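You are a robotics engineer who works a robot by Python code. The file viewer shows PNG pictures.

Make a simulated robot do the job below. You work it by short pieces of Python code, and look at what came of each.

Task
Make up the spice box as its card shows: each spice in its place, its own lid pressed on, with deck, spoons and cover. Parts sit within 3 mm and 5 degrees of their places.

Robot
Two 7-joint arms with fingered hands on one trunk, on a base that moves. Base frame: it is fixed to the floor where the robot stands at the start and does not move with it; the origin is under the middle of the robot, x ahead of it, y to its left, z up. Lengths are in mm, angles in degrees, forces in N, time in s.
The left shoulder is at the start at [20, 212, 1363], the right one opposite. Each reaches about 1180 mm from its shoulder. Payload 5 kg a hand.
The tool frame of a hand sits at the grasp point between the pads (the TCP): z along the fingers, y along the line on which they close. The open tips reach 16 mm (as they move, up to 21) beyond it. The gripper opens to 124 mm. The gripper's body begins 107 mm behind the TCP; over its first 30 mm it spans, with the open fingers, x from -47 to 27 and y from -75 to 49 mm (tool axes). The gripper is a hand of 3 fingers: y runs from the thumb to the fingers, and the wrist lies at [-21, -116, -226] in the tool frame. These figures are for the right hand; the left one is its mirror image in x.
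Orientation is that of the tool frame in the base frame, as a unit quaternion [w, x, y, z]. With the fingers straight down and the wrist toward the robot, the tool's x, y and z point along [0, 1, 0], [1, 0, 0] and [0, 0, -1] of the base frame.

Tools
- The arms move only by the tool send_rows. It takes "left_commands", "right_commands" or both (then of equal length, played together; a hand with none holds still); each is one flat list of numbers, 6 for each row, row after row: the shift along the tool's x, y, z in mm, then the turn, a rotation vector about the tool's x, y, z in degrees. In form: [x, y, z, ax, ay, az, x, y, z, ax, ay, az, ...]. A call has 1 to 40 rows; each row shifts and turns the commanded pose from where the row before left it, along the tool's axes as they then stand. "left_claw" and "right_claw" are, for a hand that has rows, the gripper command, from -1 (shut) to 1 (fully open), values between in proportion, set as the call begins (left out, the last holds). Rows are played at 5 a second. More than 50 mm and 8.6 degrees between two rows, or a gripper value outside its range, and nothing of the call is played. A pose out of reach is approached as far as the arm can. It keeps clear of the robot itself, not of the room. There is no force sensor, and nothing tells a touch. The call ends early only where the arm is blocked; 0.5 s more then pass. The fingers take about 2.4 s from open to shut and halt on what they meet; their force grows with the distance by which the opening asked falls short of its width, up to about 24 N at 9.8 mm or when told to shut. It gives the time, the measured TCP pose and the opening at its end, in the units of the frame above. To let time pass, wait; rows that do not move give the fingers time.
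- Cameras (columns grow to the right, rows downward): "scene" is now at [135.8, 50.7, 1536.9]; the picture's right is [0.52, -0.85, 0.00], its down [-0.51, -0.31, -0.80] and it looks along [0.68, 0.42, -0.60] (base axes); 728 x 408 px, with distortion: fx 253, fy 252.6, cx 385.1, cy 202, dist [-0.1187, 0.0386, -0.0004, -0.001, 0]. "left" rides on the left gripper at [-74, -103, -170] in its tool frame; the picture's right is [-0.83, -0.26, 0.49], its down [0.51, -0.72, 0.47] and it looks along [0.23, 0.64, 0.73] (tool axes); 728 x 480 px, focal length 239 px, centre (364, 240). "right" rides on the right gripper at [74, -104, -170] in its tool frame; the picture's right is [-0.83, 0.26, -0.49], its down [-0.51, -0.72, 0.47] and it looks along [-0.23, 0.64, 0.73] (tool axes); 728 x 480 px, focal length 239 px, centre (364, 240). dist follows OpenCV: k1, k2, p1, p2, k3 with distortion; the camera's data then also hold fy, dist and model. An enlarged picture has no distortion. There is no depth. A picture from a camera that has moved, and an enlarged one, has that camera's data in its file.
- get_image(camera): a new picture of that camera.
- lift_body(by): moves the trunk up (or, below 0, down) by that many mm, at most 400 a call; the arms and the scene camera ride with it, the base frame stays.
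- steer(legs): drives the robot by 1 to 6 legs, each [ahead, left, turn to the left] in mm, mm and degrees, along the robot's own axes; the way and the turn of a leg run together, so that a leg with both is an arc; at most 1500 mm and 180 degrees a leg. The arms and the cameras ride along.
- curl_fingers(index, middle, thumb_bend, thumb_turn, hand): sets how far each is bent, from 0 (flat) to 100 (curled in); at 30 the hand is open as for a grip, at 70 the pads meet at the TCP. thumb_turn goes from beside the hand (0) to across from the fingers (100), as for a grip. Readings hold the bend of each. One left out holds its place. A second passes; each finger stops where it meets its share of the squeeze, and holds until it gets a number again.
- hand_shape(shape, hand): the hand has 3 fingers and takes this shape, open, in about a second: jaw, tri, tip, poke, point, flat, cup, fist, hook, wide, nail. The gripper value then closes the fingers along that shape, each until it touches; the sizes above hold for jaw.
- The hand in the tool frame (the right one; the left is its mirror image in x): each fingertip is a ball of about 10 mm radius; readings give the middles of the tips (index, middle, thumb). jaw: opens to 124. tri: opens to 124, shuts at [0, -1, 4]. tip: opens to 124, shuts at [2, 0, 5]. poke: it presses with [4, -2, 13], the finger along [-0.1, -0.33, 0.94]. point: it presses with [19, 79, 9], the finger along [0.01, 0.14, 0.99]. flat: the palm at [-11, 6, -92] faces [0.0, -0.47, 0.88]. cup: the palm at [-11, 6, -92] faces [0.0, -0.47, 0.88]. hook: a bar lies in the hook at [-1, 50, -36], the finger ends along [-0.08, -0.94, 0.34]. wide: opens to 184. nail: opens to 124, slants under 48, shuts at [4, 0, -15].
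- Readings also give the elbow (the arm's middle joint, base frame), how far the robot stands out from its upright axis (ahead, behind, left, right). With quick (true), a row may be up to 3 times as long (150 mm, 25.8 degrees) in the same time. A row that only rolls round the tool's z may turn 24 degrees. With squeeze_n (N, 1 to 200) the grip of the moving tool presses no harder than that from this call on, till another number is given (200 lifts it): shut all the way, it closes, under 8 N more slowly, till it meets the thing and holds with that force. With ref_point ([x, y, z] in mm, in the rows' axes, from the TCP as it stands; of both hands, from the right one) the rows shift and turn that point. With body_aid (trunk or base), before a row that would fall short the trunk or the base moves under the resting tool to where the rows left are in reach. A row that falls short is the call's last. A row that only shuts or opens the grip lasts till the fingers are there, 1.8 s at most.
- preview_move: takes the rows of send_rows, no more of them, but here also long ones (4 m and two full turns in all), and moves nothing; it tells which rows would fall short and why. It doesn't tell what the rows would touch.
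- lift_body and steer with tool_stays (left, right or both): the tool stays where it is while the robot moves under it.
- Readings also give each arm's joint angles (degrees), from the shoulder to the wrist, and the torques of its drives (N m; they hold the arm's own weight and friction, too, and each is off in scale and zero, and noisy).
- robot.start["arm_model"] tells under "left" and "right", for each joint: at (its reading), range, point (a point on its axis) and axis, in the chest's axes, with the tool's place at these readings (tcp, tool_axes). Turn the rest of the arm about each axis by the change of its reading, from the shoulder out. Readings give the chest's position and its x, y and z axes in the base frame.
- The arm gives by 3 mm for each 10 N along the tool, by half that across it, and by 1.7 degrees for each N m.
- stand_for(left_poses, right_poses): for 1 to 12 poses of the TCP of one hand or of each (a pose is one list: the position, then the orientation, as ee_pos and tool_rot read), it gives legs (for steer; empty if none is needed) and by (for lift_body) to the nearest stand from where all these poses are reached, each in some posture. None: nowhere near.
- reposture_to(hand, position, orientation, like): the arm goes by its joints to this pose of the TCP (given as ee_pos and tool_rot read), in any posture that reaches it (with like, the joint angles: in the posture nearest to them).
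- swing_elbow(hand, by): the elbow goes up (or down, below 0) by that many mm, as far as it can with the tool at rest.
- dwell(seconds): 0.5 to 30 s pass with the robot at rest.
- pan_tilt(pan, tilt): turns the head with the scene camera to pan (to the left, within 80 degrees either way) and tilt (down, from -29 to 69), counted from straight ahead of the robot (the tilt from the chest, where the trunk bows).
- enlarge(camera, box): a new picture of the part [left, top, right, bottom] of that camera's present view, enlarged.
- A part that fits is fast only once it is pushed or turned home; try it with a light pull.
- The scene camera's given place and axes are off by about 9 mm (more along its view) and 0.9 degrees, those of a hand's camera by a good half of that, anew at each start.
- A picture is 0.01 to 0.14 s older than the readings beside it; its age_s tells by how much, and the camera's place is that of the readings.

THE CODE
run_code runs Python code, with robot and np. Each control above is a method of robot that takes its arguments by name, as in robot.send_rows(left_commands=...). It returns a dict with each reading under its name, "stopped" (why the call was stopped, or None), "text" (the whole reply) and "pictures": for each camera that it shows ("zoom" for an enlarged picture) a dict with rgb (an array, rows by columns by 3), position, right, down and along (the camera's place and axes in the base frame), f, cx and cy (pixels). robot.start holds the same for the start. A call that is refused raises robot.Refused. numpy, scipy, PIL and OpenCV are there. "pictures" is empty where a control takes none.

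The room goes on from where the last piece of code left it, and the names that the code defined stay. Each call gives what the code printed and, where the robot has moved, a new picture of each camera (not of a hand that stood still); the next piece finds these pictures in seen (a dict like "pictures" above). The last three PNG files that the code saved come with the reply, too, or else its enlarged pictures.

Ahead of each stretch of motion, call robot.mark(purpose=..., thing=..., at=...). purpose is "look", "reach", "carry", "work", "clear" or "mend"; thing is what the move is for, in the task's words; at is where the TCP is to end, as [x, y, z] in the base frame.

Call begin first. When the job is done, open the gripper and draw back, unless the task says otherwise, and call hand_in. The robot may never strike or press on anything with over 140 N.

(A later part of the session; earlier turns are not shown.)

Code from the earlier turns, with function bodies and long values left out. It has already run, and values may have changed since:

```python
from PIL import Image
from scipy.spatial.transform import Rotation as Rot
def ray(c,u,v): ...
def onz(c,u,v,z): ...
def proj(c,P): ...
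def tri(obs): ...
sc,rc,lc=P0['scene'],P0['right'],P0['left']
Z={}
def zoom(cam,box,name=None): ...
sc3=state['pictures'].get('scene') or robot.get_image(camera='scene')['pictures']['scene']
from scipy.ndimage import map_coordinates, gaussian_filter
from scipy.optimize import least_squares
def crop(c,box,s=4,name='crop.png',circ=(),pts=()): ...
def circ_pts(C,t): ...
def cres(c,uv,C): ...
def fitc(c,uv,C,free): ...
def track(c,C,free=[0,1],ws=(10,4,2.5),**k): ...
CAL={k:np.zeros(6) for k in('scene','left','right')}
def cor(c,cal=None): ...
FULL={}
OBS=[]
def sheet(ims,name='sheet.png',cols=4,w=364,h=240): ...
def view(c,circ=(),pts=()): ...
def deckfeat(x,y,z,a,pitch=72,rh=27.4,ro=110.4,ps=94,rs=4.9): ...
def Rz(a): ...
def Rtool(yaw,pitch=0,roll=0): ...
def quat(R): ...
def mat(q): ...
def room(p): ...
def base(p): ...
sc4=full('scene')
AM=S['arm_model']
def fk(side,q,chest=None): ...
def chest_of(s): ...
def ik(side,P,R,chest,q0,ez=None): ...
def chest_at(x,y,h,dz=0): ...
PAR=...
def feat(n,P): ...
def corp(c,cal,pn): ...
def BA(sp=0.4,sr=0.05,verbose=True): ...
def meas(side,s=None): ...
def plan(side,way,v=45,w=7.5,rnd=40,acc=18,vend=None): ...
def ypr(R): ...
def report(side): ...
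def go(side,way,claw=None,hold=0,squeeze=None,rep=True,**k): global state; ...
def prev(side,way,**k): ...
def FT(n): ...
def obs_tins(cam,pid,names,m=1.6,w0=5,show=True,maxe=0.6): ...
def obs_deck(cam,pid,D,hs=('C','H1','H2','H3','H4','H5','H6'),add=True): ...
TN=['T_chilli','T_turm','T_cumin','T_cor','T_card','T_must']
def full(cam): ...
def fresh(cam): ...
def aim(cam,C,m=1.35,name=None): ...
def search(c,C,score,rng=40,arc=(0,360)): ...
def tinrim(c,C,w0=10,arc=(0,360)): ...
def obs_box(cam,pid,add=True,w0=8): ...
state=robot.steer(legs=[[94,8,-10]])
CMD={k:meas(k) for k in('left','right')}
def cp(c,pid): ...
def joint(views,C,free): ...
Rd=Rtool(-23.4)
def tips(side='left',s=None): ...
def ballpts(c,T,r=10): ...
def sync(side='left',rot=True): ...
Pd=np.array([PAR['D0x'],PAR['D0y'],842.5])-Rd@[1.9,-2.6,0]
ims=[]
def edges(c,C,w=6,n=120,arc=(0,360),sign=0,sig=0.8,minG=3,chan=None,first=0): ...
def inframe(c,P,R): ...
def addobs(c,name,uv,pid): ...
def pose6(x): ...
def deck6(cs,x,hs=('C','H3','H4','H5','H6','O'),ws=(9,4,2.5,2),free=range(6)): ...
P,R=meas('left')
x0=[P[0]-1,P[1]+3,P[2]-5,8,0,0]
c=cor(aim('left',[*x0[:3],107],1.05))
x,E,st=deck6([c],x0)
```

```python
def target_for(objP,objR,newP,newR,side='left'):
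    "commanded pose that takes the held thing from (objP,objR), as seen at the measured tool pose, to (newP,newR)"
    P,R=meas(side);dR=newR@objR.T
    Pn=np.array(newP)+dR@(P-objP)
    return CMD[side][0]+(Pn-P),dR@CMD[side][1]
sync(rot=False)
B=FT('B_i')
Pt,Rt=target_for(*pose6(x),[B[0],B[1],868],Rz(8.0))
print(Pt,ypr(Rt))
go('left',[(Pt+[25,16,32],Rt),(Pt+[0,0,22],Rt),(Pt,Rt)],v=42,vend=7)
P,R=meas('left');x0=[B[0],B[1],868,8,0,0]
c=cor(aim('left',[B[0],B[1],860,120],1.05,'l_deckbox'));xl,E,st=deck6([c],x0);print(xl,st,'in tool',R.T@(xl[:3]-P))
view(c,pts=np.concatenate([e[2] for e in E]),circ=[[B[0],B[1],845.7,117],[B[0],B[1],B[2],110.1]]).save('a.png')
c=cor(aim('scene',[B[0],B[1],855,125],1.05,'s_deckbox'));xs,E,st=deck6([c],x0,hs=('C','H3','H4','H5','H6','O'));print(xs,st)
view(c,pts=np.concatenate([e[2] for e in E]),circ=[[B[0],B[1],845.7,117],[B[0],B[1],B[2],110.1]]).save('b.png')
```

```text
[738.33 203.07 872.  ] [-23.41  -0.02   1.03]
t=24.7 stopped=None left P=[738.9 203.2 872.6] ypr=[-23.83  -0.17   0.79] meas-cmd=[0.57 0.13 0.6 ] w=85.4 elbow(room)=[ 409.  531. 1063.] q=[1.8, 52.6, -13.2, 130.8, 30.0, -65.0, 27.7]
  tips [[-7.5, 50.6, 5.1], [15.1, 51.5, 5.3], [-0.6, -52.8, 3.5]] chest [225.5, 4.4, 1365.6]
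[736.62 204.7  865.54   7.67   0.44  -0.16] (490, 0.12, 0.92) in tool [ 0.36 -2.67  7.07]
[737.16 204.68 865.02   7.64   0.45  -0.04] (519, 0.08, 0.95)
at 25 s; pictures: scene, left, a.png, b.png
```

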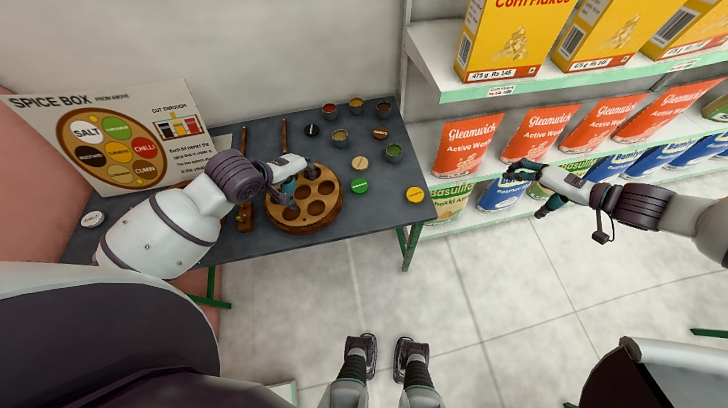

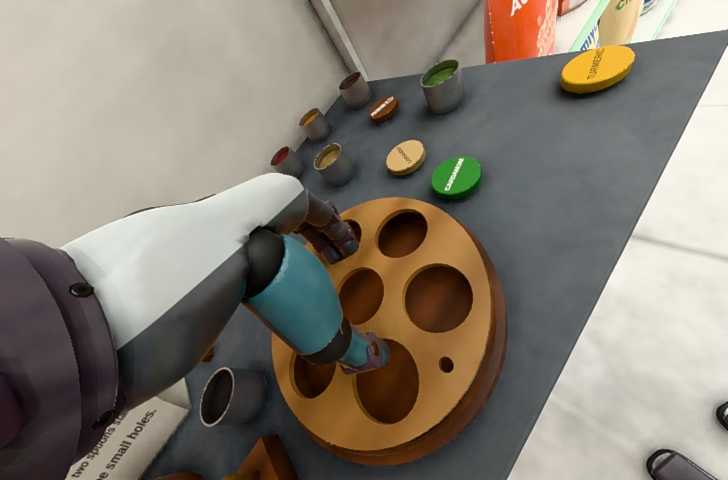

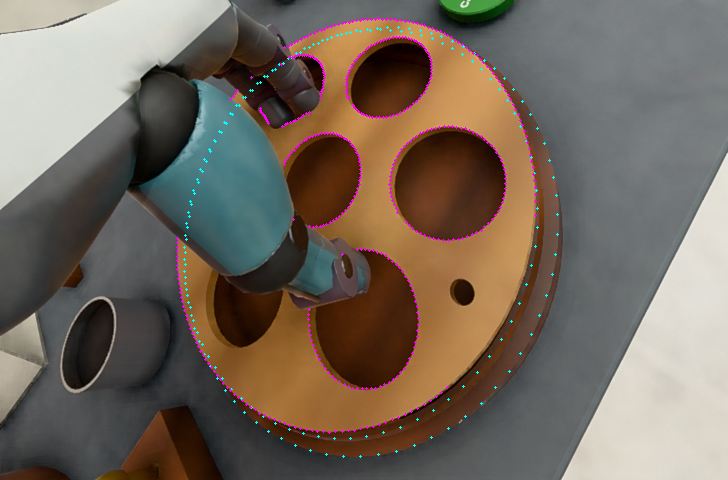

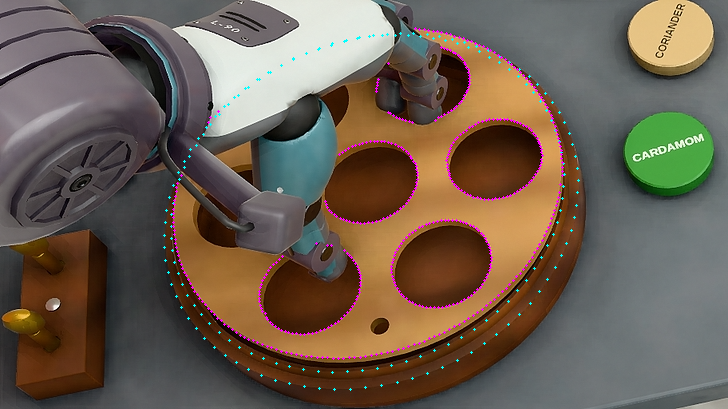

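```python
PAR.update(Bsz=845.7,Bsr=117.0,Bor=110.1)
_feat=feat
def feat(n,P):
    if n=='B_s': return [P['Bx'],P['By'],P['Bsz'],P['Bsr']]
    if n=='B_o': return [P['Bx'],P['By'],P['Bz'],P['Bor']]
    return _feat(n,P)
def robust_edges(c,C,w=2.5,**k):
    uv=edges(c,C,w=w,**k)
    if len(uv)<8: return uv,C,9
    Cn,e=fitc(c,uv,C,[0,1]);uv=edges(c,Cn,w=1.5,**k)
    if len(uv)<8: return uv,C,9
    Cn,e=fitc(c,uv,Cn,[0,1]);r=cres(c,uv,Cn);uv=uv[np.abs(r)<0.8];return uv,Cn,e
for key,pid,arc in(('l0_box2','left0',(100,260)),('r0_box','right0',(170,320)),('s2_box','scene2',(110,280))):
    c=cp(Z[key],pid)
    for n,kw in(('B_s',dict(sign=0)),('B_o',dict(sign=1))):
        uv,Cn,e=robust_edges(c,FT(n),w=2,arc=arc,minG=2,**kw);print(key,n,len(uv),Cn-FT(n),round(e,2))
        if len(uv)>40: addobs(Z[key],n,uv,pid)
fresh('left');obs_tins('left','left4',['T_must','T_card','T_cor','T_chilli','T_turm'],show=False)
fresh('scene');obs_tins('scene','scene5',TN[:5],show=False)
BA(sp=0.9,sr=0.15,verbose=False)
ims=[]
for key,pid,arc in(('l_deckbox','left4',(130,235)),('s_deckbox','scene5',(140,290))):
    c=cp(Z[key],pid);pts=[]
    for n,kw in(('B_s',dict(sign=0)),('B_o',dict(sign=1))):
        uv,Cn,e=robust_edges(c,FT(n),w=2.5,arc=arc,minG=2,**kw);print(key,n,len(uv),Cn-FT(n),round(e,2));pts+=list(uv)
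        if len(uv)>40: addobs(Z[key],n,uv,pid)
    ims.append(view(c,pts=pts))
BA(sp=0.9,sr=0.15)
for key,pid in(('l_deckbox','left4'),('s_deckbox','scene5')):
    xx,E,st=deck6([cp(Z[key],pid)],xl,ws=(4,2.5,2));print(key,xx,st,'off',xx[:2]-FT('B_i')[:2])
sheet(ims,'a.png',cols=2,w=728,h=480)
```

```text
l0_box2 B_s 120 [ 0.11 -0.03  0.    0.  ] 0.21
l0_box2 B_o 116 [0.23 0.01 0.   0.  ] 0.28
r0_box B_s 97 [0.24 0.27 0.   0.  ] 0.28
r0_box B_o 103 [0.08 0.18 0.   0.  ] 0.2
s2_box B_s 111 [ 0.1  -0.09  0.    0.  ] 0.3
s2_box B_o 120 [-0.09 -0.16  0.    0.  ] 0.19
left T_must [-0.67 -0.72 -0.02 -0.03] 120 0.13 True
left T_card [-0.25 -0.49  0.28  0.  ] 79 0.26 True
left T_cor [-0.41 -0.47  0.08  0.01] 120 0.15 True
left T_chilli [-0.48 -0.29  0.05 -0.05] 53 0.21 False
left T_turm [-0.46 -0.3   0.08 -0.04] 65 0.21 True
scene T_chilli [-0.37 -0.69  0.06 -0.04] 120 0.19 True
scene T_turm [-0.44 -0.67  0.06 -0.03] 120 0.16 True
scene T_cumin [-0.36 -0.62  0.06 -0.03] 120 0.14 True
scene T_cor [-0.28 -0.71  0.11 -0.02] 120 0.16 True
scene T_card [-0.25 -0.59  0.1  -0.02] 120 0.19 True
l_deckbox B_s 112 [0.04 0.04 0.   0.  ] 0.3
l_deckbox B_o 50 [-0.32  0.99  0.    0.  ] 0.67
s_deckbox B_s 100 [0.03 0.03 0.   0.  ] 0.3
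s_deckbox B_o 33 [-2.36  0.    0.    0.  ] 0.89
zT=862.05(2.0) rT=25.97(0.0) D0x=992.52(1.3) D0y=376.26(1.4) D0z=837.88(2.0) D0a=8.10(0.1) pitch=70.09(0.1) rh=26.66(0.0) ro=107.26(0.2) Bx=737.69(1.0) By=208.15(1.1) Bz=853.05(2.0) Bri=107.93(0.2) T_chillix=1089.62(1.3) T_chilliy=137.00(1.4) T_turmx=1111.13(1.3) T_turmy=38.93(1.4) T_cuminx=1078.67(1.2) T_cuminy=-60.78(1.3) T_corx=951.70(1.1) T_cory=96.86(1.2) T_cardx=871.92(1.0) T_cardy=-76.76(1.1) T_mustx=793.59(1.2) T_musty=387.19(1.2) Bsz=845.90(2.0) Bsr=116.96(0.2) Bor=110.04(0.2)
scene [-5.6   2.86  6.95  0.28 -0.14 -0.2 ] [0.88 1.31 1.96 0.07 0.08 0.1 ]
left [ 4.07 -0.92 -4.69 -0.04  0.2  -0.19] [1.26 1.57 1.57 0.08 0.08 0.09]
right [-2.53  0.18 -7.24 -0.12  0.04 -0.36] [1.51 1.26 1.41 0.1  0.1  0.1 ]
  left0 [-0.11  0.54 -0.57  0.04 -0.01 -0.03] rms 0.26
  left1 [-0.14 -0.1   0.61  0.02  0.05 -0.  ] rms 0.22
  left2 [ 0.8  -0.77 -0.5   0.   -0.04 -0.05] rms 0.25
  left3 [-0.14  0.26 -0.05 -0.04  0.09  0.  ] rms 0.24
  left4 [-0.04 -0.    0.28 -0.02 -0.05  0.05] rms 0.41
  right0 [-0.71 -0.18 -0.38  0.05  0.02 -0.02] rms 0.25
  right1 [-0.15  0.37  1.24  0.04  0.1  -0.08] rms 0.37
  right2 [ 0.63 -0.17 -1.22 -0.12 -0.12  0.03] rms 0.21
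  scene1 [ 0.28  0.19 -0.31 -0.02  0.05  0.01] rms 0.12
  scene2 [-0.26  0.18 -0.2   0.02 -0.01  0.  ] rms 0.23
  scene3 [-0.13  0.12 -0.34  0.01 -0.   -0.01] rms 0.18
  scene4 [ 0.14 -0.73  0.87 -0.03 -0.03  0.  ] rms 0.21
  scene5 [-0.21  0.33  0.07  0.03 -0.01 -0.01] rms 0.17
worst [('left4', 'B_o', np.float64(1.27)), ('scene2', 'T_must', np.float64(0.49)), ('right1', 'B_i', np.float64(0.47)), ('right1', 'T_cor', np.float64(0.42))]
l_deckbox [736.95 205.18 865.46   7.68   0.39  -0.07] (490, 0.12, 0.92) off [-0.74 -2.98]
s_deckbox [737.1  205.33 865.02   7.67   0.42  -0.04] (519, 0.08, 0.95) off [-0.59 -2.82]
at 25 s; pictures: a.png
```

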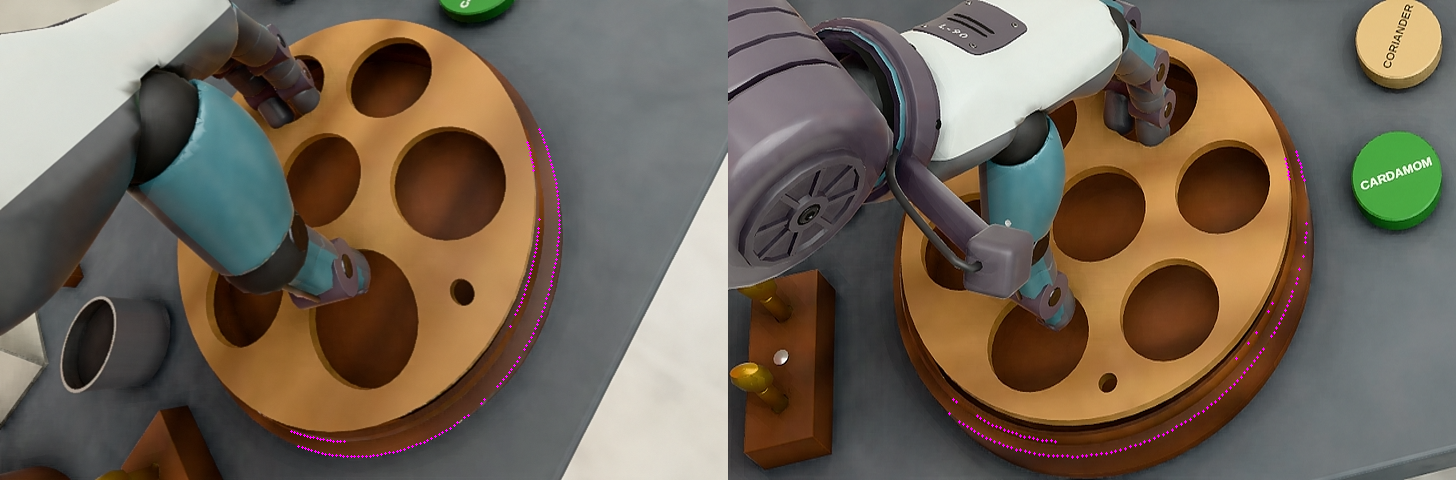

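```python
OBS[:]=[o for o in OBS if not(o[1]=='B_o' and o[3] in('left4','scene5'))]
def localize(cam,items,sp=1.0,sr=0.15):
    "items: (raw picture, circle, uv); returns the small pose correction"
    def g(p): return np.concatenate([cres(corp(c,CAL,p),uv,C)/0.4*np.sqrt(20/len(uv)) for c,C,uv in items]+[p/np.array([sp]*3+[sr]*3)])
    s=least_squares(g,np.zeros(6),loss='soft_l1',f_scale=1.0);return s.x
def refs(cam,tins=(),shoulder=None):
    fresh(cam);it=[]
    for n in tins:
        C=FT(n);c=aim(cam,C,1.5);Cn,uv,e=tinrim(cor(c),C,w0=4)
        if e<0.5 and len(uv)>60 and abs(Cn[3]-C[3])<0.4: it.append((c,C,uv))
        else: print('ref skipped',n)
    B=FT('B_s');c=aim(cam,[B[0],B[1],858,123],1.03)
    if shoulder:
        p=localize(cam,it) if it else np.zeros(6)
        uv,Cn,e=robust_edges(corp(c,CAL,p),B,w=2.5,arc=shoulder,minG=2)
        if len(uv)>30: it.append((c,B,uv))
        else: print('shoulder skipped')
    p=localize(cam,it);return corp(c,CAL,p),p
def deck_now(x0):
    out=[]
    for cam,tn,arc in(('left',['T_must','T_card','T_cor'],(130,235)),('scene',['T_card','T_cor','T_chilli'],(140,290))):
        c,p=refs(cam,tn,arc);xx,E,st=deck6([c],x0,ws=(7,4,2.5,2));print(cam,xx,st,'off',xx[:2]-FT('B_i')[:2],'pn',p);out.append(xx)
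    return np.mean(out,0)
B=FT('B_i');xm=np.array([737.03,205.25,865.2,7.67,0.4,-0.05])
Pt,Rt=target_for(*pose6(xm),[B[0],B[1],861],Rz(8.1))
go('left',[(Pt,Rt)],v=3,acc=2)
xm=deck_now([B[0],B[1],861,8,0,0])
```

```text
t=25.5 stopped=None left P=[739.4 206.9 869.8] ypr=[-23.26   0.38   0.99] meas-cmd=[0.45 0.93 1.99] w=85.4 elbow(room)=[ 405.  530. 1065.] q=[0.9, 52.5, -12.7, 130.6, 29.1, -64.1, 28.0]
  tips [[-7.5, 50.6, 5.1], [15.1, 51.5, 5.3], [-0.6, -52.8, 3.5]] chest [225.2, 4.5, 1365.6]
left [737.6  208.3  862.89   8.17  -0.13  -0.23] (500, 0.12, 0.91) off [-0.09  0.15] pn [-0.11 -0.3  -1.38 -0.07  0.02  0.03]
scene [737.68 208.5  862.37   8.15  -0.14  -0.22] (520, 0.09, 0.95) off [-0.01  0.35] pn [-0.66  0.34 -0.11  0.03  0.01 -0.01]
at 26 s; pictures: scene, left, 191_zoom.png, 192_zoom.png, 193_zoom.png
```

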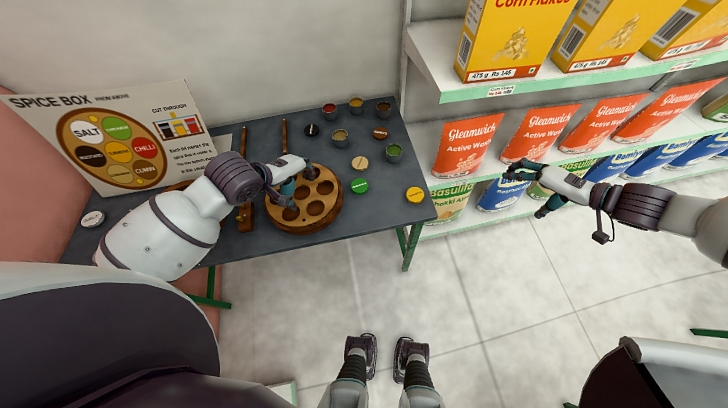

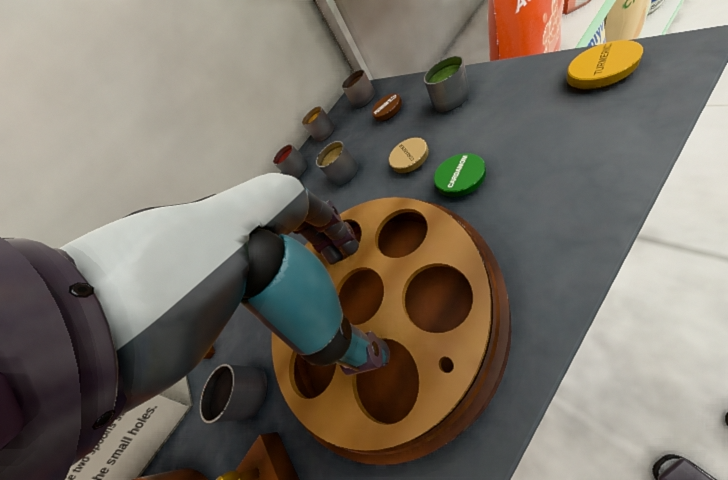

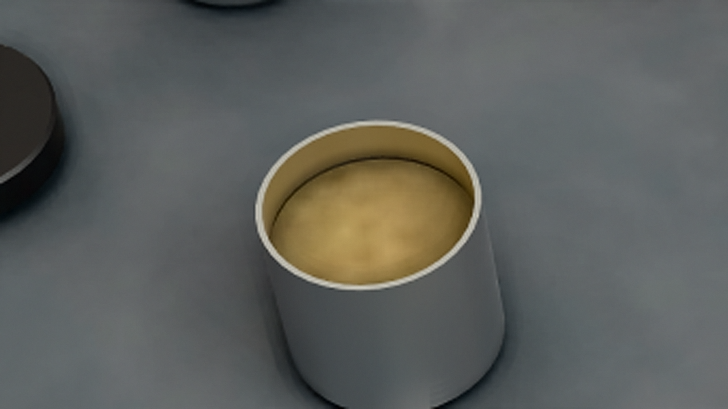

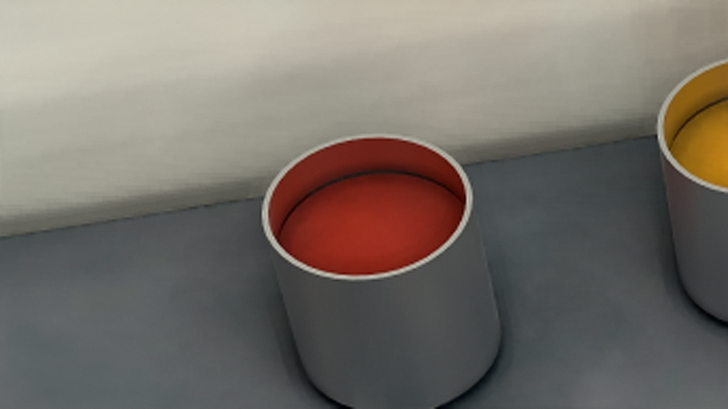

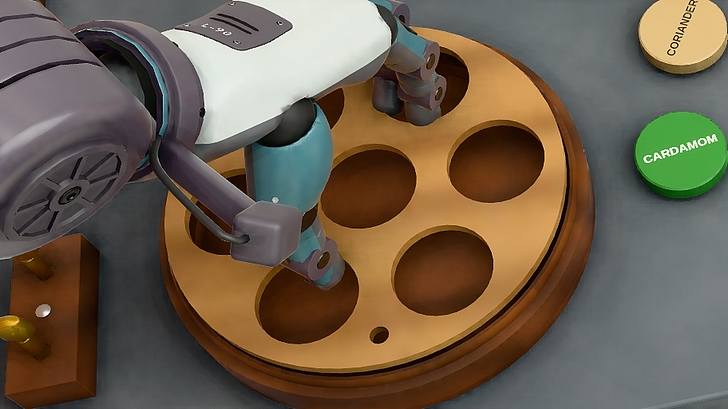

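```python
def rel(d,side='left',**k): return go(side,[(CMD[side][0]+np.array(d,float),None)],**k)
def blank(): Image.new('RGB',(8,8)).save('none.png')
rel([0,-0.2,-8],v=3,acc=2)
xm=deck_now([B[0],B[1],854.5,8,0,0]);blank()
```

```text
t=26.6 stopped=None left P=[738.7 205.1 860.9] ypr=[-23.26   0.28   1.05] meas-cmd=[-0.25 -0.67  1.09] w=85.5 elbow(room)=[ 404.  529. 1060.] q=[0.6, 52.0, -13.2, 129.9, 28.4, -63.5, 27.7]
  tips [[-7.5, 50.6, 5.1], [15.1, 51.5, 5.3], [-0.2, -53.2, 4.5]] chest [225.3, 4.5, 1365.6]
left [736.9  207.9  853.54   7.86  -0.21  -0.06] (516, 0.13, 0.96) off [-0.79 -0.25] pn [ 0.04  0.11  0.91 -0.09  0.05 -0.01]
scene [737.33 208.29 852.51   7.81  -0.27  -0.02] (523, 0.11, 0.96) off [-0.36  0.14] pn [-0.63  0.37 -0.16  0.03  0.01 -0.01]
at 27 s; pictures: scene, left, none.png
```

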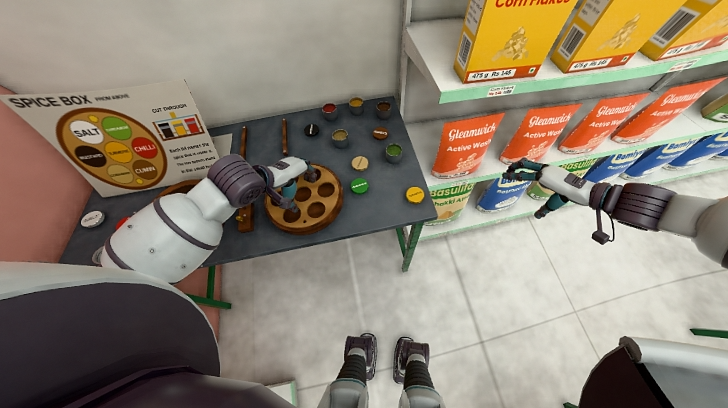

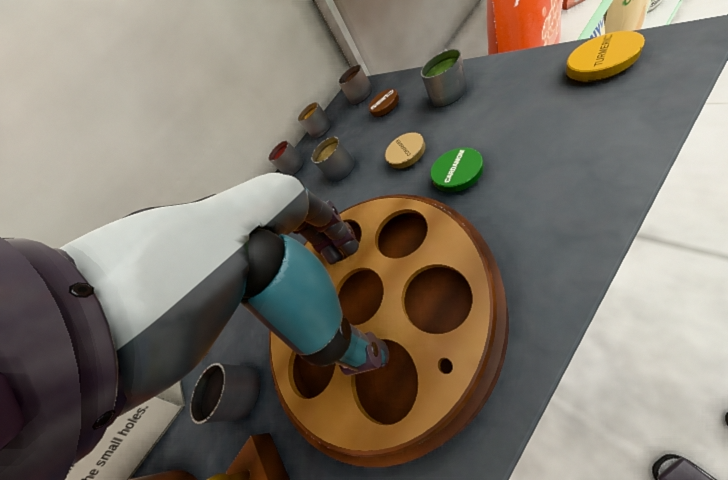

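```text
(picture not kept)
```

```python
rel([0.5,0,-11.8],v=4,acc=2)
xm=deck_now([B[0],B[1],842,8,0,0])
ims=[view(zoom('scene',[228,195,262,237],'s5_sp')),view(zoom('right',[95,0,175,45],'r2_sp'))];sheet(ims,'a.png',cols=2,w=728,h=480)
```

```text
t=27.8 stopped=None left P=[738.9 207.1 850. ] ypr=[-23.26   0.38   0.99] meas-cmd=[-0.55  1.33  1.99] w=86.8 elbow(room)=[ 396.  527. 1057.] q=[0.1, 51.6, -13.5, 128.8, 27.7, -62.1, 27.3]
  tips [[-8.3, 49.7, 6.6], [15.1, 51.5, 5.3], [0.7, -53.8, 3.3]] chest [225.2, 4.3, 1365.7]
left [737.38 209.45 842.     7.81  -0.13  -0.24] (455, 0.17, 0.91) off [-0.31  1.3 ] pn [-0.37  0.67 -0.24  0.04  0.07 -0.02]
scene [737.38 209.69 841.55   7.84  -0.12  -0.04] (465, 0.11, 0.82) off [-0.31  1.54] pn [-0.64  0.44 -0.12  0.03  0.02 -0.01]
at 28 s; pictures: scene, left, a.png
```

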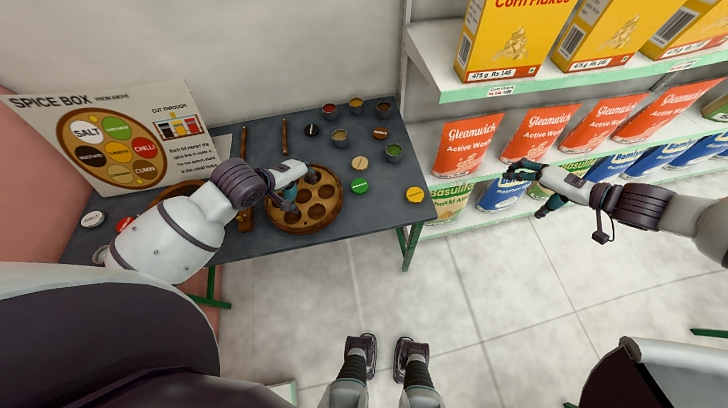

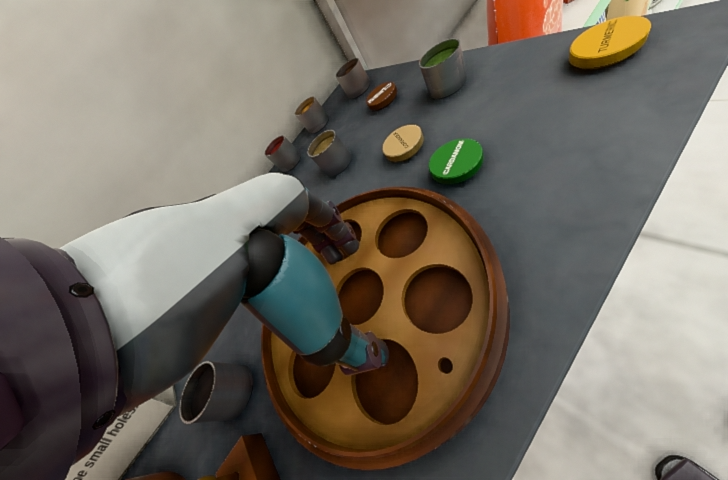

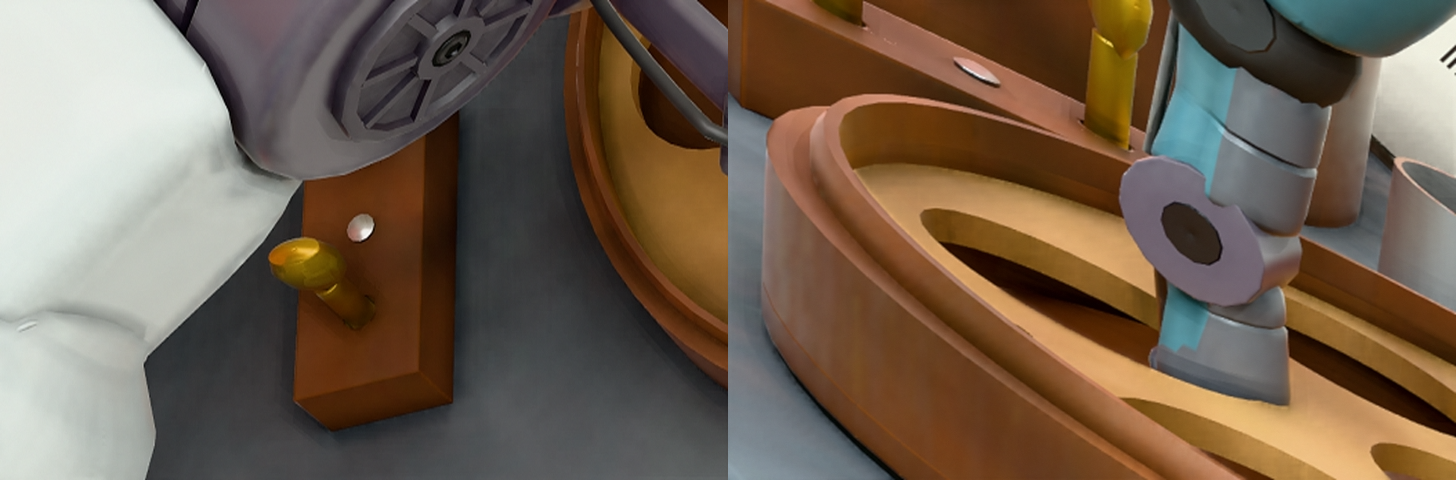

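```python
a=cp(Z['l0_sp'],'left0');b=cp(Z['r1_sp'],'right1');s5=cp(Z['s5_sp'],'scene5');k=409/480
for n,o in dict(nearTop=[(a,366,350),(b,286,182),(s5,295,251*k)],nearBase=[(a,398,362),(b,266,308),(s5,358,312*k)],farTop=[(a,309,238),(b,439,263)],farBase=[(a,341,257),(b,415,377)],screw=[(a,365,304),(b,341,341),(s5,360,228*k)]).items():
    P,e=tri(o);print(n,P,room(P),e)
ims=[crop(Z['l0_sp'],(280,215,370,275),8,None),crop(Z['l0_sp'],(335,325,425,385),8,None),crop(Z['r1_sp'],(200,165,440,325),3,None),crop(Z['s5_sp'],(250,190,400,290),5,None)]
sheet(ims,'a.png',cols=2,w=728,h=480)
print([room(onz(a,*p,840)).round(1) for p in[(290,235),(350,193),(470,390),(390,434)]])
```

```text
nearTop [663.3  378.83 876.27] [709.57 282.82 876.27] [0.93 1.3  0.4 ]
nearBase [663.9  379.29 838.36] [710.22 283.2  838.36] [0.85 0.86 0.48]
farTop [710.7  385.65 875.88] [757.45 282.98 875.88] [0.91 0.91]
farBase [711.32 386.15 838.09] [758.14 283.4  838.09] [1.02 1.02]
screw [688.22 383.56 838.55] [734.91 284.04 838.55] [0.2  0.12 0.09]
[array([777.4, 299.9, 840. ]), array([777.9, 265.3, 840. ]), array([686.9, 262. , 840. ]), array([688.8, 299.6, 840. ])]
at 28 s; pictures: a.png
```

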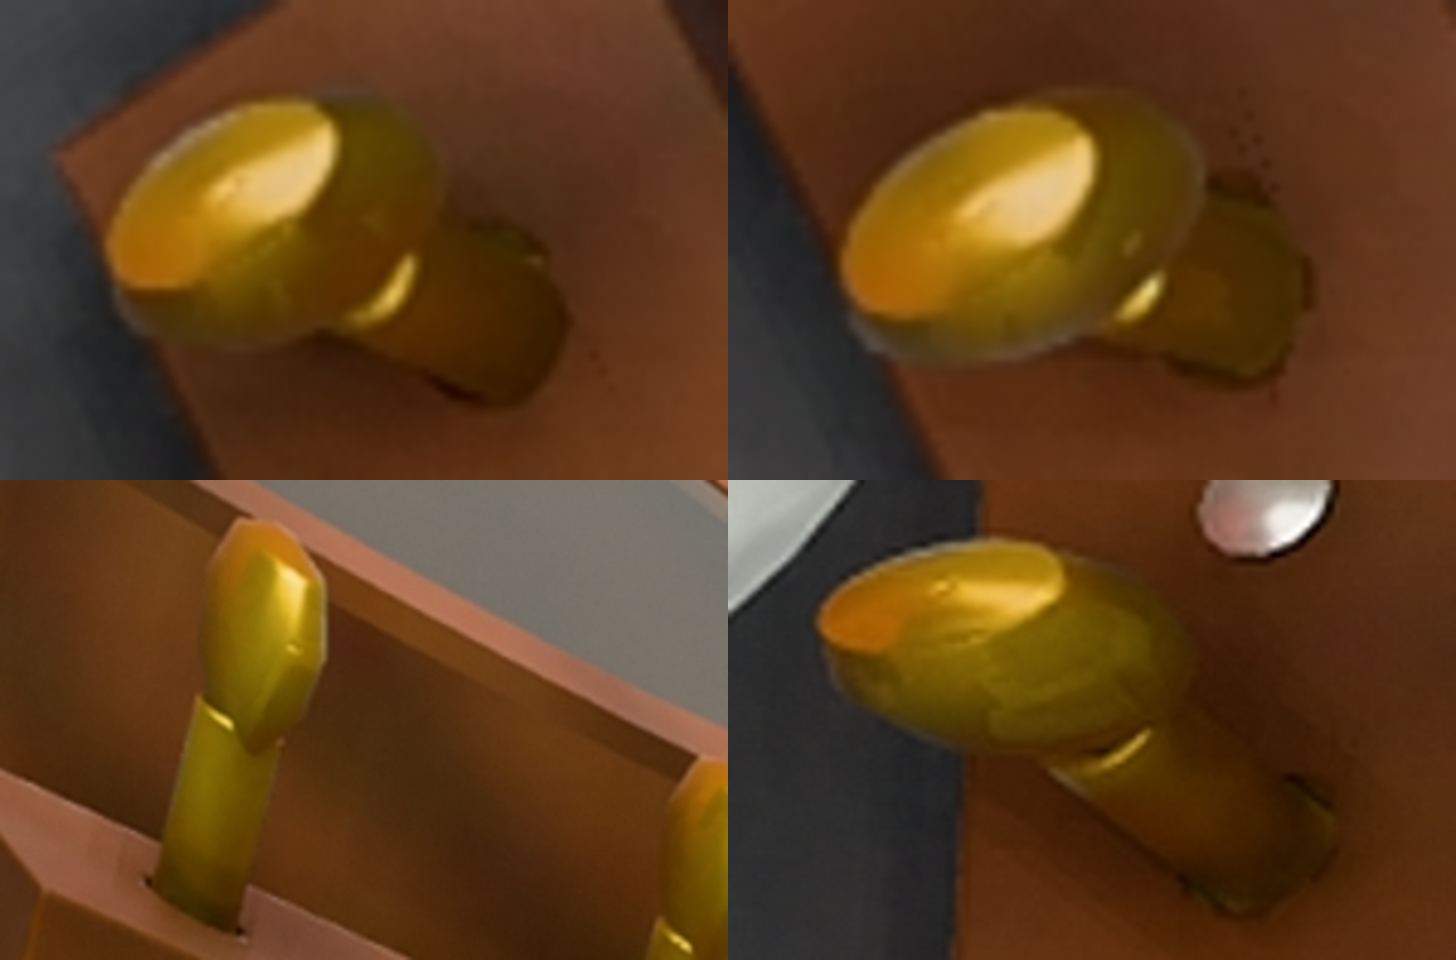

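```python
def go(side,way,claw=None,hold=0,pre=0,squeeze=None,rep=True,**k):
    global state
    rows,end=plan(side,way,**k) if way else ([],CMD[side])
    rows=[[0]*6]*pre+rows+[[0]*6]*hold
    a={side+'_commands':[float(x) for r in rows for x in r]}
    if claw is not None: a[side+'_claw']=float(claw)
    if squeeze is not None: a['squeeze_n']=squeeze
    state=robot.send_rows(**a);CMD[side]=end
    if state['stopped'] or 'short' in state['text'] or 'as far as' in state['text']: print(state['text'])
    if rep: report(side)
    return state
def cl(w): return w/62-1
def mark(p,t,at): robot.mark(purpose=p,thing=t,at=[float(x) for x in at])
SP={'far':np.array([711.0,385.9,866.5]),'near':np.array([663.6,379.0,866.5])}
Rs=Rtool(8)
Ps=SP['far']-Rs@[2.8,1.5,5]
mark('clear','deck',CMD['left'][0]+[0,0,45])
go('left',[(CMD['left'][0]+[0,0,45],None)],claw=cl(112),pre=3,v=25,acc=10,vend=25)
mark('reach','spoon',Ps)
way=[(CMD['left'][0]+[0,60,18],Rtool(-13)),(Ps+[0,0,40],Rs),(Ps+[0,0,28],Rs)]
prev('left',way,v=30,vend=8)
go('left',way,claw=cl(22),v=30,vend=8,hold=1)
```

```text
t=30.5 stopped=None left P=[738.8 207.2 896.6] ypr=[-23.26   0.38   0.99] meas-cmd=[-0.65  1.43  3.59] w=115.1 elbow(room)=[ 410.  535. 1072.] q=[1.8, 53.8, -11.4, 132.9, 31.2, -66.6, 28.8]
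  tips [[-9.4, 66.5, 5.8], [14.6, 65.9, 5.1], [0.0, -66.2, 4.4]] chest [225.3, 4.3, 1365.6]
9 every row is in reach
left fingertips at the last pose, as now bent (base frame): [[776.0, 384.0, 895.0], [773.0, 408.0, 896.0], [643.0, 375.0, 897.0]]
t=33.0 stopped=None left P=[715.5 385.8 898.9] ypr=[ 7.54 -0.41 -0.05] meas-cmd=[ 5.6   2.88 -0.6 ] w=23.8 elbow(room)=[ 290.  570. 1098.] q=[-23.5, 50.2, 18.5, 133.2, 27.2, -68.6, 43.3]
  tips [[-9.3, 19.8, 4.4], [14.6, 20.0, 4.1], [0.7, -20.3, 3.4]] chest [228.9, 7.7, 1366.6]
at 33 s; pictures: scene, right, left
```

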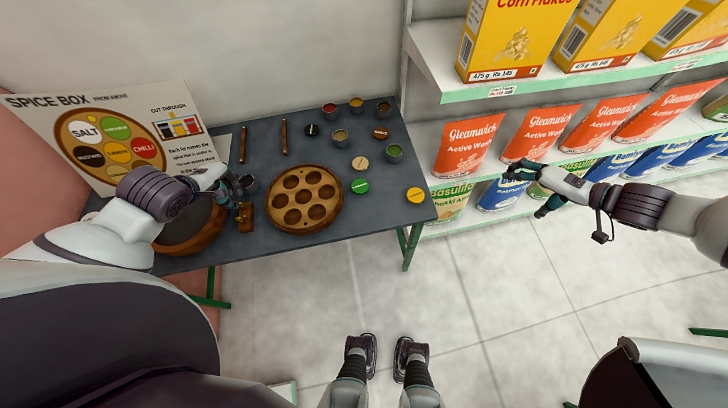

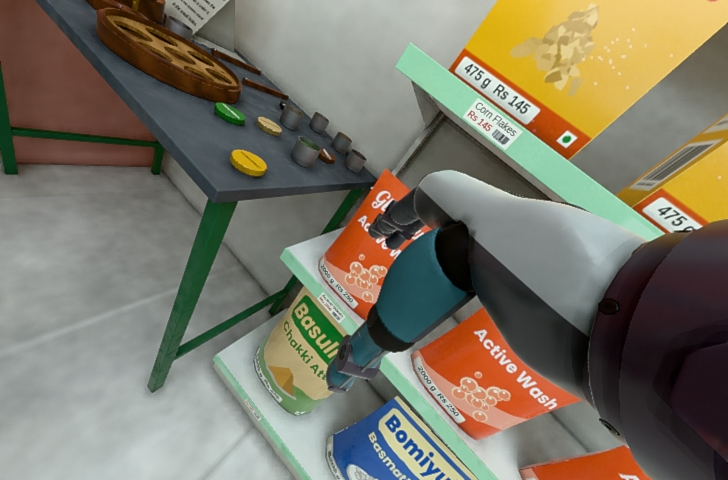

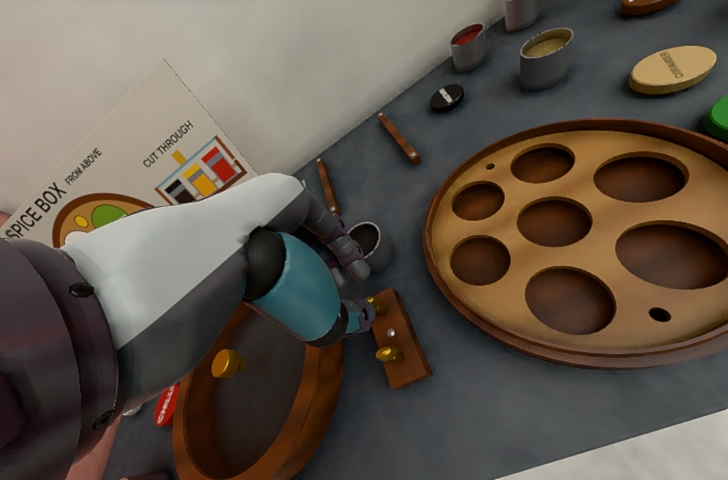

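```python
print(state['text'])
c=cor(sc3);print([room(onz(c,*p,1147)).round() for p in[(337,271),(358,320)]])
P,e=tri([(cor(sc),105,250),(cor(sc3),337,271)]);print(room(P),e)
for nm,cc,pts in(('sc4',cor(sc4),[(248,304),(302,316)]),):
    for p in pts: print(p,[room(onz(cc,*p,z)).round() for z in(150,450,750,800,1147)])
print(room(tri([(cor(sc4),248,304),(cp(Z['s2_card'],'scene2'),0,0)][:1]+[(cor({**sc4,'position':sc4['position']+[132.5,3.1,0]}),238,348)])[0]))
```

```text
time_s: 33.0
left_ee_pos: [715.5, 385.8, 898.9]
left_tool_rot: [-0.002, 0.659, 0.752, -0.003]
left_gripper_width: 23.8
left_shape: jaw
left_bend: [64.0, 63.0, 62.0, 100.0]
left_fingertips: [[-9.3, 19.8, 4.4], [14.6, 20.0, 4.1], [0.7, -20.3, 3.4]]
left_joint angles: [-23.5, 50.2, 18.5, 133.2, 27.2, -68.6, 43.3]
left_joint torques: [-1.88, 3.09, 10.67, 11.41, -1.01, 1.16, 0.17]
left_elbow: [207.7, 604.9, 1097.9]
right_ee_pos: [659.7, -419.7, 901.9]
right_tool_rot: [0.079, 0.455, 0.874, 0.151]
right_gripper_width: 123.8
right_shape: jaw
right_bend: [30.0, 30.0, 30.0, 97.0]
right_fingertips: [[9.2, 70.4, 4.4], [-16.8, 72.1, 5.2], [0.4, -72.7, 2.5]]
right_joint angles: [116.5, 83.4, -147.2, 117.2, -157.0, -6.0, -136.6]
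right_joint torques: [21.05, -7.72, 16.01, 5.43, 0.41, -1.56, 0.42]
right_elbow: [199.8, -682.3, 1354.6]
left joints allow a turn about the tool's z of: [240.0, -60.0]
trunk travel left (down, up): [-545.0, 18.0]
robot x, y, heading: [225.7, 0.7, -10.0]
stands out: [582.0, 260.0, 684.0, 765.0]
chest position: [228.9, 7.7, 1366.6]
chest axes: [[0.9656, -0.172, -0.195], [0.1749, 0.9846, -0.0024], [0.1924, -0.0318, 0.9808]]
head pan, tilt: [5.0, 62.0]
[array([ 210.,  743., 1147.]), array([ 208.,  530., 1147.])]
[ 218.02  791.68 1114.35] [1.19 1.19]
(248, 304) [array([281., 695., 150.]), array([246., 538., 450.]), array([210., 382., 750.]), array([205., 356., 800.]), array([ 164.,  174., 1147.])]
(302, 316) [array([218., 405., 150.]), array([197., 313., 450.]), array([176., 221., 750.]), array([172., 206., 800.]), array([ 148.,  100., 1147.])]
[223.98 440.73 631.59]
at 33 s; pictures: none, as the robot has not moved
```

```python
ch=chest_of(state);q0=np.array(state['left_joint angles']);P,R=meas('left')
for ez in(950,1000,1050,1100,1150,1200,1250,1300):
    q,e,pts=ik('left',P,R,ch,q0,ez=ez);print(ez,q.round(),round(e,1),room(pts[3]).round())
def grav_rows(s):
    q=np.array(s['left_joint angles']);ch=chest_of(s);P,R,pts=fk('left',q,ch)
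    ms=[(pts[1]+pts[3])/2,pts[3],(pts[3]+pts[5])/2,pts[5],(pts[5]+P)/2];A=[]
    for j in range(4):
        row=[]
        dq=q.copy();dq[j]+=0.01;P2,_,p2=fk('left',dq,ch);m2=[(p2[1]+p2[3])/2,p2[3],(p2[3]+p2[5])/2,p2[5],(p2[5]+P2)/2]
        A.append([9.81e-3*(b[2]-a[2])/np.radians(0.01) for a,b in zip(ms,m2)])
    return np.array(A),np.array(s['left_joint torques'][:4])
sts={Z[k]['state']['time_s']:Z[k]['state'] for k in Z if 'state' in Z[k]}
from scipy.optimize import nnls
A=np.vstack([grav_rows(s)[0] for s in sts.values()]);b=np.concatenate([grav_rows(s)[1] for s in sts.values()]);MASS=nnls(A,b)[0];print(MASS)
for t,s in sts.items(): a,bb=grav_rows(s);print(t,bb-a@MASS)
a,bb=grav_rows(state);print('now',bb-a@MASS)
```

```text
950 [-10.  24.  25. 133.  24. -82.  16.] 0.0 [255. 411. 951.]
1000 [-15.  34.  22. 133.  26. -77.  26.] 0.0 [ 262.  482. 1000.]
1050 [-20.  43.  20. 133.  27. -73.  35.] 0.0 [ 276.  534. 1050.]
1100 [-24.  51.  18. 133.  27. -69.  44.] 0.0 [ 296.  572. 1100.]
1150 [-28.  58.  17. 133.  27. -65.  52.] 0.0 [ 320.  601. 1150.]
1200 [-32.  65.  18. 133.  26. -61.  60.] 0.0 [ 347.  621. 1200.]
1250 [-39.  72.  20. 133.  24. -58.  68.] 0.0 [ 377.  633. 1250.]
1300 [-51.  79.  28. 133.  22. -55.  77.] 0.0 [ 411.  636. 1299.]
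[11.16  0.    0.    0.    3.09]
1.4 [-0.21  0.8  -1.71  2.52]
2.8 [ 1.83 -0.2  -1.24  1.06]
4.6 [ 0.4  -0.68 -0.07  1.39]
8.9 [-0.06 -1.61 -1.5   0.66]
14.8 [-0.55 -0.38 -1.94  2.46]
16.9 [-0.6   1.44 -2.27  1.31]
24.7 [ 1.53  0.09 -0.5   2.07]
27.8 [-0.06  0.4  -2.57  0.86]
now [ -4.3  -19.73  -1.31   1.97]
at 33 s; pictures: none, as the robot has not moved
```

```python
def elbow_force(s):
    a,bb=grav_rows(s);res=bb-a@MASS-[0,0,-1.4,1.5];q=np.array(s['left_joint angles']);ch=chest_of(s);e0=fk('left',q,ch)[2][3];J=[]
    for j in range(3):
        dq=q.copy();dq[j]+=0.01;J.append((fk('left',dq,ch)[2][3]-e0)/np.radians(0.01)/1000)
    return res,np.array(J)
res,J=elbow_force(state);print(res);print('J(room)',[room(j) for j in J])
Fe=-np.linalg.pinv(J[:2])@res[:2];print('force across the upper arm (room)',room(Fe),np.linalg.norm(Fe))
print('upper arm dir',room(np.array(state['left_elbow'])-fk('left',q0,ch)[2][1]))
```

```text
[ -4.3  -19.73   0.09   0.47]
J(room) [array([ 0.25, -0.08, -0.14]), array([0.3 , 0.22, 0.31]), array([0.01, 0.02, 0.03])]
force across the upper arm (room) [33.88 15.32 20.77] 42.592382340629015
upper arm dir [ -22.2   399.17 -264.29]
at 33 s; pictures: none, as the robot has not moved
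```

```python
mark('mend','left elbow off the shelf',meas('left')[0])
state=robot.swing_elbow(hand='left',by=140)
report('left');print(elbow_force(state)[0]);print(state['text'][-420:])
```

```text
t=34.5 stopped=stopped (left hand): the arm was blocked; the commanded pose is now the measured one left P=[724.4 387.  898.7] ypr=[ 7.7  -0.26 -0.23] meas-cmd=[14.5   4.08 -0.8 ] w=22.8 elbow(room)=[ 303.  574. 1101.] q=[-21.7, 51.5, 17.3, 131.7, 27.9, -68.2, 44.0]
  tips [[-9.4, 20.0, 5.2], [15.6, 21.2, 4.9], [0.4, -20.0, 2.5]] chest [225.7, 5.5, 1365.6]
[ 0.46 -1.2   0.37  1.03]
-1.55, 0.27]
right_elbow: [200.8, -687.2, 1352.3]
trunk travel left (down, up): [-545.0, 19.0]
robot x, y, heading: [225.5, 0.6, -9.9]
stands out: [580.0, 260.0, 688.0, 768.0]
chest position: [225.7, 5.5, 1365.6]
chest axes: [[0.9656, -0.1703, -0.1966], [0.1736, 0.9848, -0.0004], [0.1937, -0.0338, 0.9805]]
head pan, tilt: [5.0, 62.0]
stopped (left hand): the arm was blocked; the commanded pose is now the measured one
at 35 s; pictures: scene, left
```

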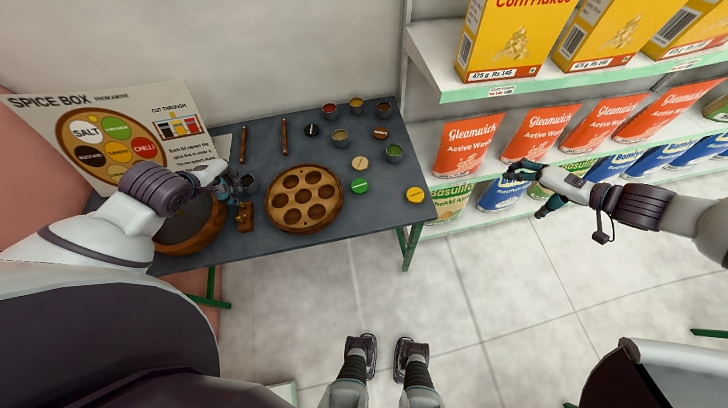

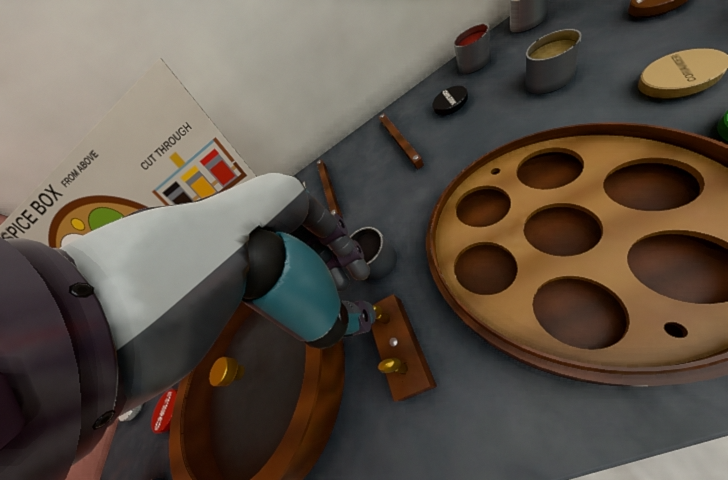

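```python
CMD['left']=meas('left')
mark('look','left shelf and elbow',meas('left')[0])
state=robot.pan_tilt(pan=80,tilt=22);sc6=full('scene');print(sc6['position'],sc6['along'])
```

```text
[ 312.5   94.1 1562.5] [ 0.32  0.87 -0.37]
at 36 s; pictures: scene
```

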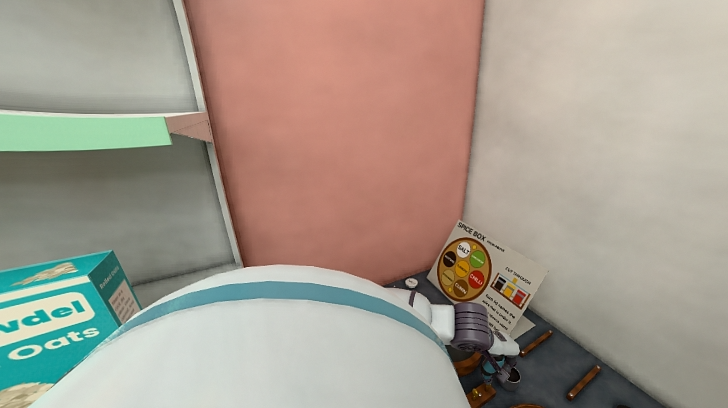

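```python
a,b=cor(sc3),cor(sc6)
for n,o in dict(upFrontTop=[(a,374,134),(b,165,117)],upFrontBot=[(a,374,158),(b,172,145)],upBack=[(a,328,130),(b,207,112)],midBack=[(a,337,271),(b,243,266)],oatsFrontTop=[(a,288,266),(b,89,278)],oatsBackTop=[(a,286,249),(b,113,250)],wallcorner=[(a,545,110),(b,477,100)]).items():
    P,e=tri(o);print(n,room(P).round(),e)
d1=ray(a,545,110);d2=ray(b,477,100)
t=np.linalg.solve(np.array([d1[1][:2],-d2[1][:2]]).T,(d2[0]-d1[0])[:2]);print('corner',room(d1[0]+t[0]*d1[1]))
print('pink wall foot',[room(onz(cp(FULL['right'],'right2'),*p,0)).round() for p in[(20,164),(140,168)]])
```

```text
upFrontTop [ 224.  454. 1549.] [0.62 0.62]
upFrontBot [ 223.  454. 1514.] [0.15 0.15]
upBack [ 224.  821. 1547.] [0.33 0.33]
midBack [ 224.  821. 1093.] [2.45 2.45]
oatsFrontTop [  82.  474. 1345.] [3.16 3.16]
oatsBackTop [  82.  541. 1347.] [0.61 0.61]
wallcorner [1115.  807. 1604.] [28.3 28.3]
corner [1192.95  869.88 1636.92]
pink wall foot [array([694., 854.,   0.]), array([1080.,  847.,    0.])]
at 36 s; pictures: none, as the robot has not moved
```

```python
def jac(q,ch):
    m=AM['left'];P,R,pts=fk('left',q,ch);J=np.zeros((6,7));Rc=np.eye(3)
    for i in range(7):
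        a=np.array(m['axis'][i]);a=a/np.linalg.norm(a);w=ch[1]@Rc@a
        J[:3,i]=np.cross(w,P-pts[i])/1000;J[3:,i]=w
        Rc=Rc@Rot.from_rotvec(a*np.radians(q[i]-m['at'][i])).as_matrix()
    return P,R,pts,J
def follow(q,poses,ch,W=np.ones(7),k=0,qn=None):
    q=np.array(q,float);out=[]
    for P1,R1 in poses:
        for it in range(3):
            P,R,pts,J=jac(q,ch);e=np.r_[(P1-P)/1000,Rot.from_matrix(R1@R.T).as_rotvec()]
            Ji=(J/W).T@np.linalg.inv((J/W)@J.T+1e-7*np.eye(6));dq=Ji@e
            if k and it==0: dq+=(np.eye(7)-Ji@J)@(k*np.radians(qn-q))
            q=q+np.degrees(dq)
        out.append((q.copy(),fk('left',q,ch)[2]))
    return out
def line(qa,qb,ch,n=12):
    Pa,Ra,_=fk('left',qa,ch);Pb,Rb,_=fk('left',qb,ch);w=Rot.from_matrix(Rb@Ra.T).as_rotvec()
    return [(Pa+(Pb-Pa)*t,Rot.from_rotvec(w*t).as_matrix()@Ra) for t in np.linspace(0,1,n+1)[1:]]
MV=[([46.9,47.5,-20.5,112,43,-89.7,29.8],[29.2,51.9,-15.8,88.4,57.6,-57.7,-5.9]),([30.2,52.9,-15.6,90.4,57.4,-60,-4.2],[1.8,52.6,-13.2,130.8,30,-65,27.7]),([1.8,53.8,-11.4,132.9,31.2,-66.6,28.8],[-23.5,50.2,18.5,133.2,27.2,-68.6,43.3]),([28.5,50.5,-16.7,86.5,56.2,-55.6,-6.8],[30.2,52.9,-15.6,90.4,57.4,-60,-4.2])]
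ch=chest_of(state)
for qa,qb in MV:
    q,pts=follow(qa,line(qa,qb,ch),ch)[-1];print(q.round(1),qb,room(pts[3]).round(),room(fk('left',qb,ch)[2][3]).round())
```

```text
[ 29.5  52.5 -16.7  88.4  58.  -57.1  -5.5] [29.2, 51.9, -15.8, 88.4, 57.6, -57.7, -5.9] [ 543.  485. 1088.] [ 542.  482. 1085.]
[  1.6  52.1 -12.7 130.8  30.  -65.3  27.1] [1.8, 52.6, -13.2, 130.8, 30, -65, 27.7] [ 407.  528. 1060.] [ 409.  530. 1063.]
[-24.2  51.5  18.3 133.2  27.2 -67.9  44.7] [-23.5, 50.2, 18.5, 133.2, 27.2, -68.6, 43.3] [ 292.  575. 1107.] [ 288.  570. 1098.]
[ 30.2  52.9 -15.6  90.4  57.4 -60.   -4.2] [30.2, 52.9, -15.6, 90.4, 57.4, -60, -4.2] [ 546.  487. 1093.] [ 546.  487. 1093.]
at 36 s; pictures: none, as the robot has not moved
```

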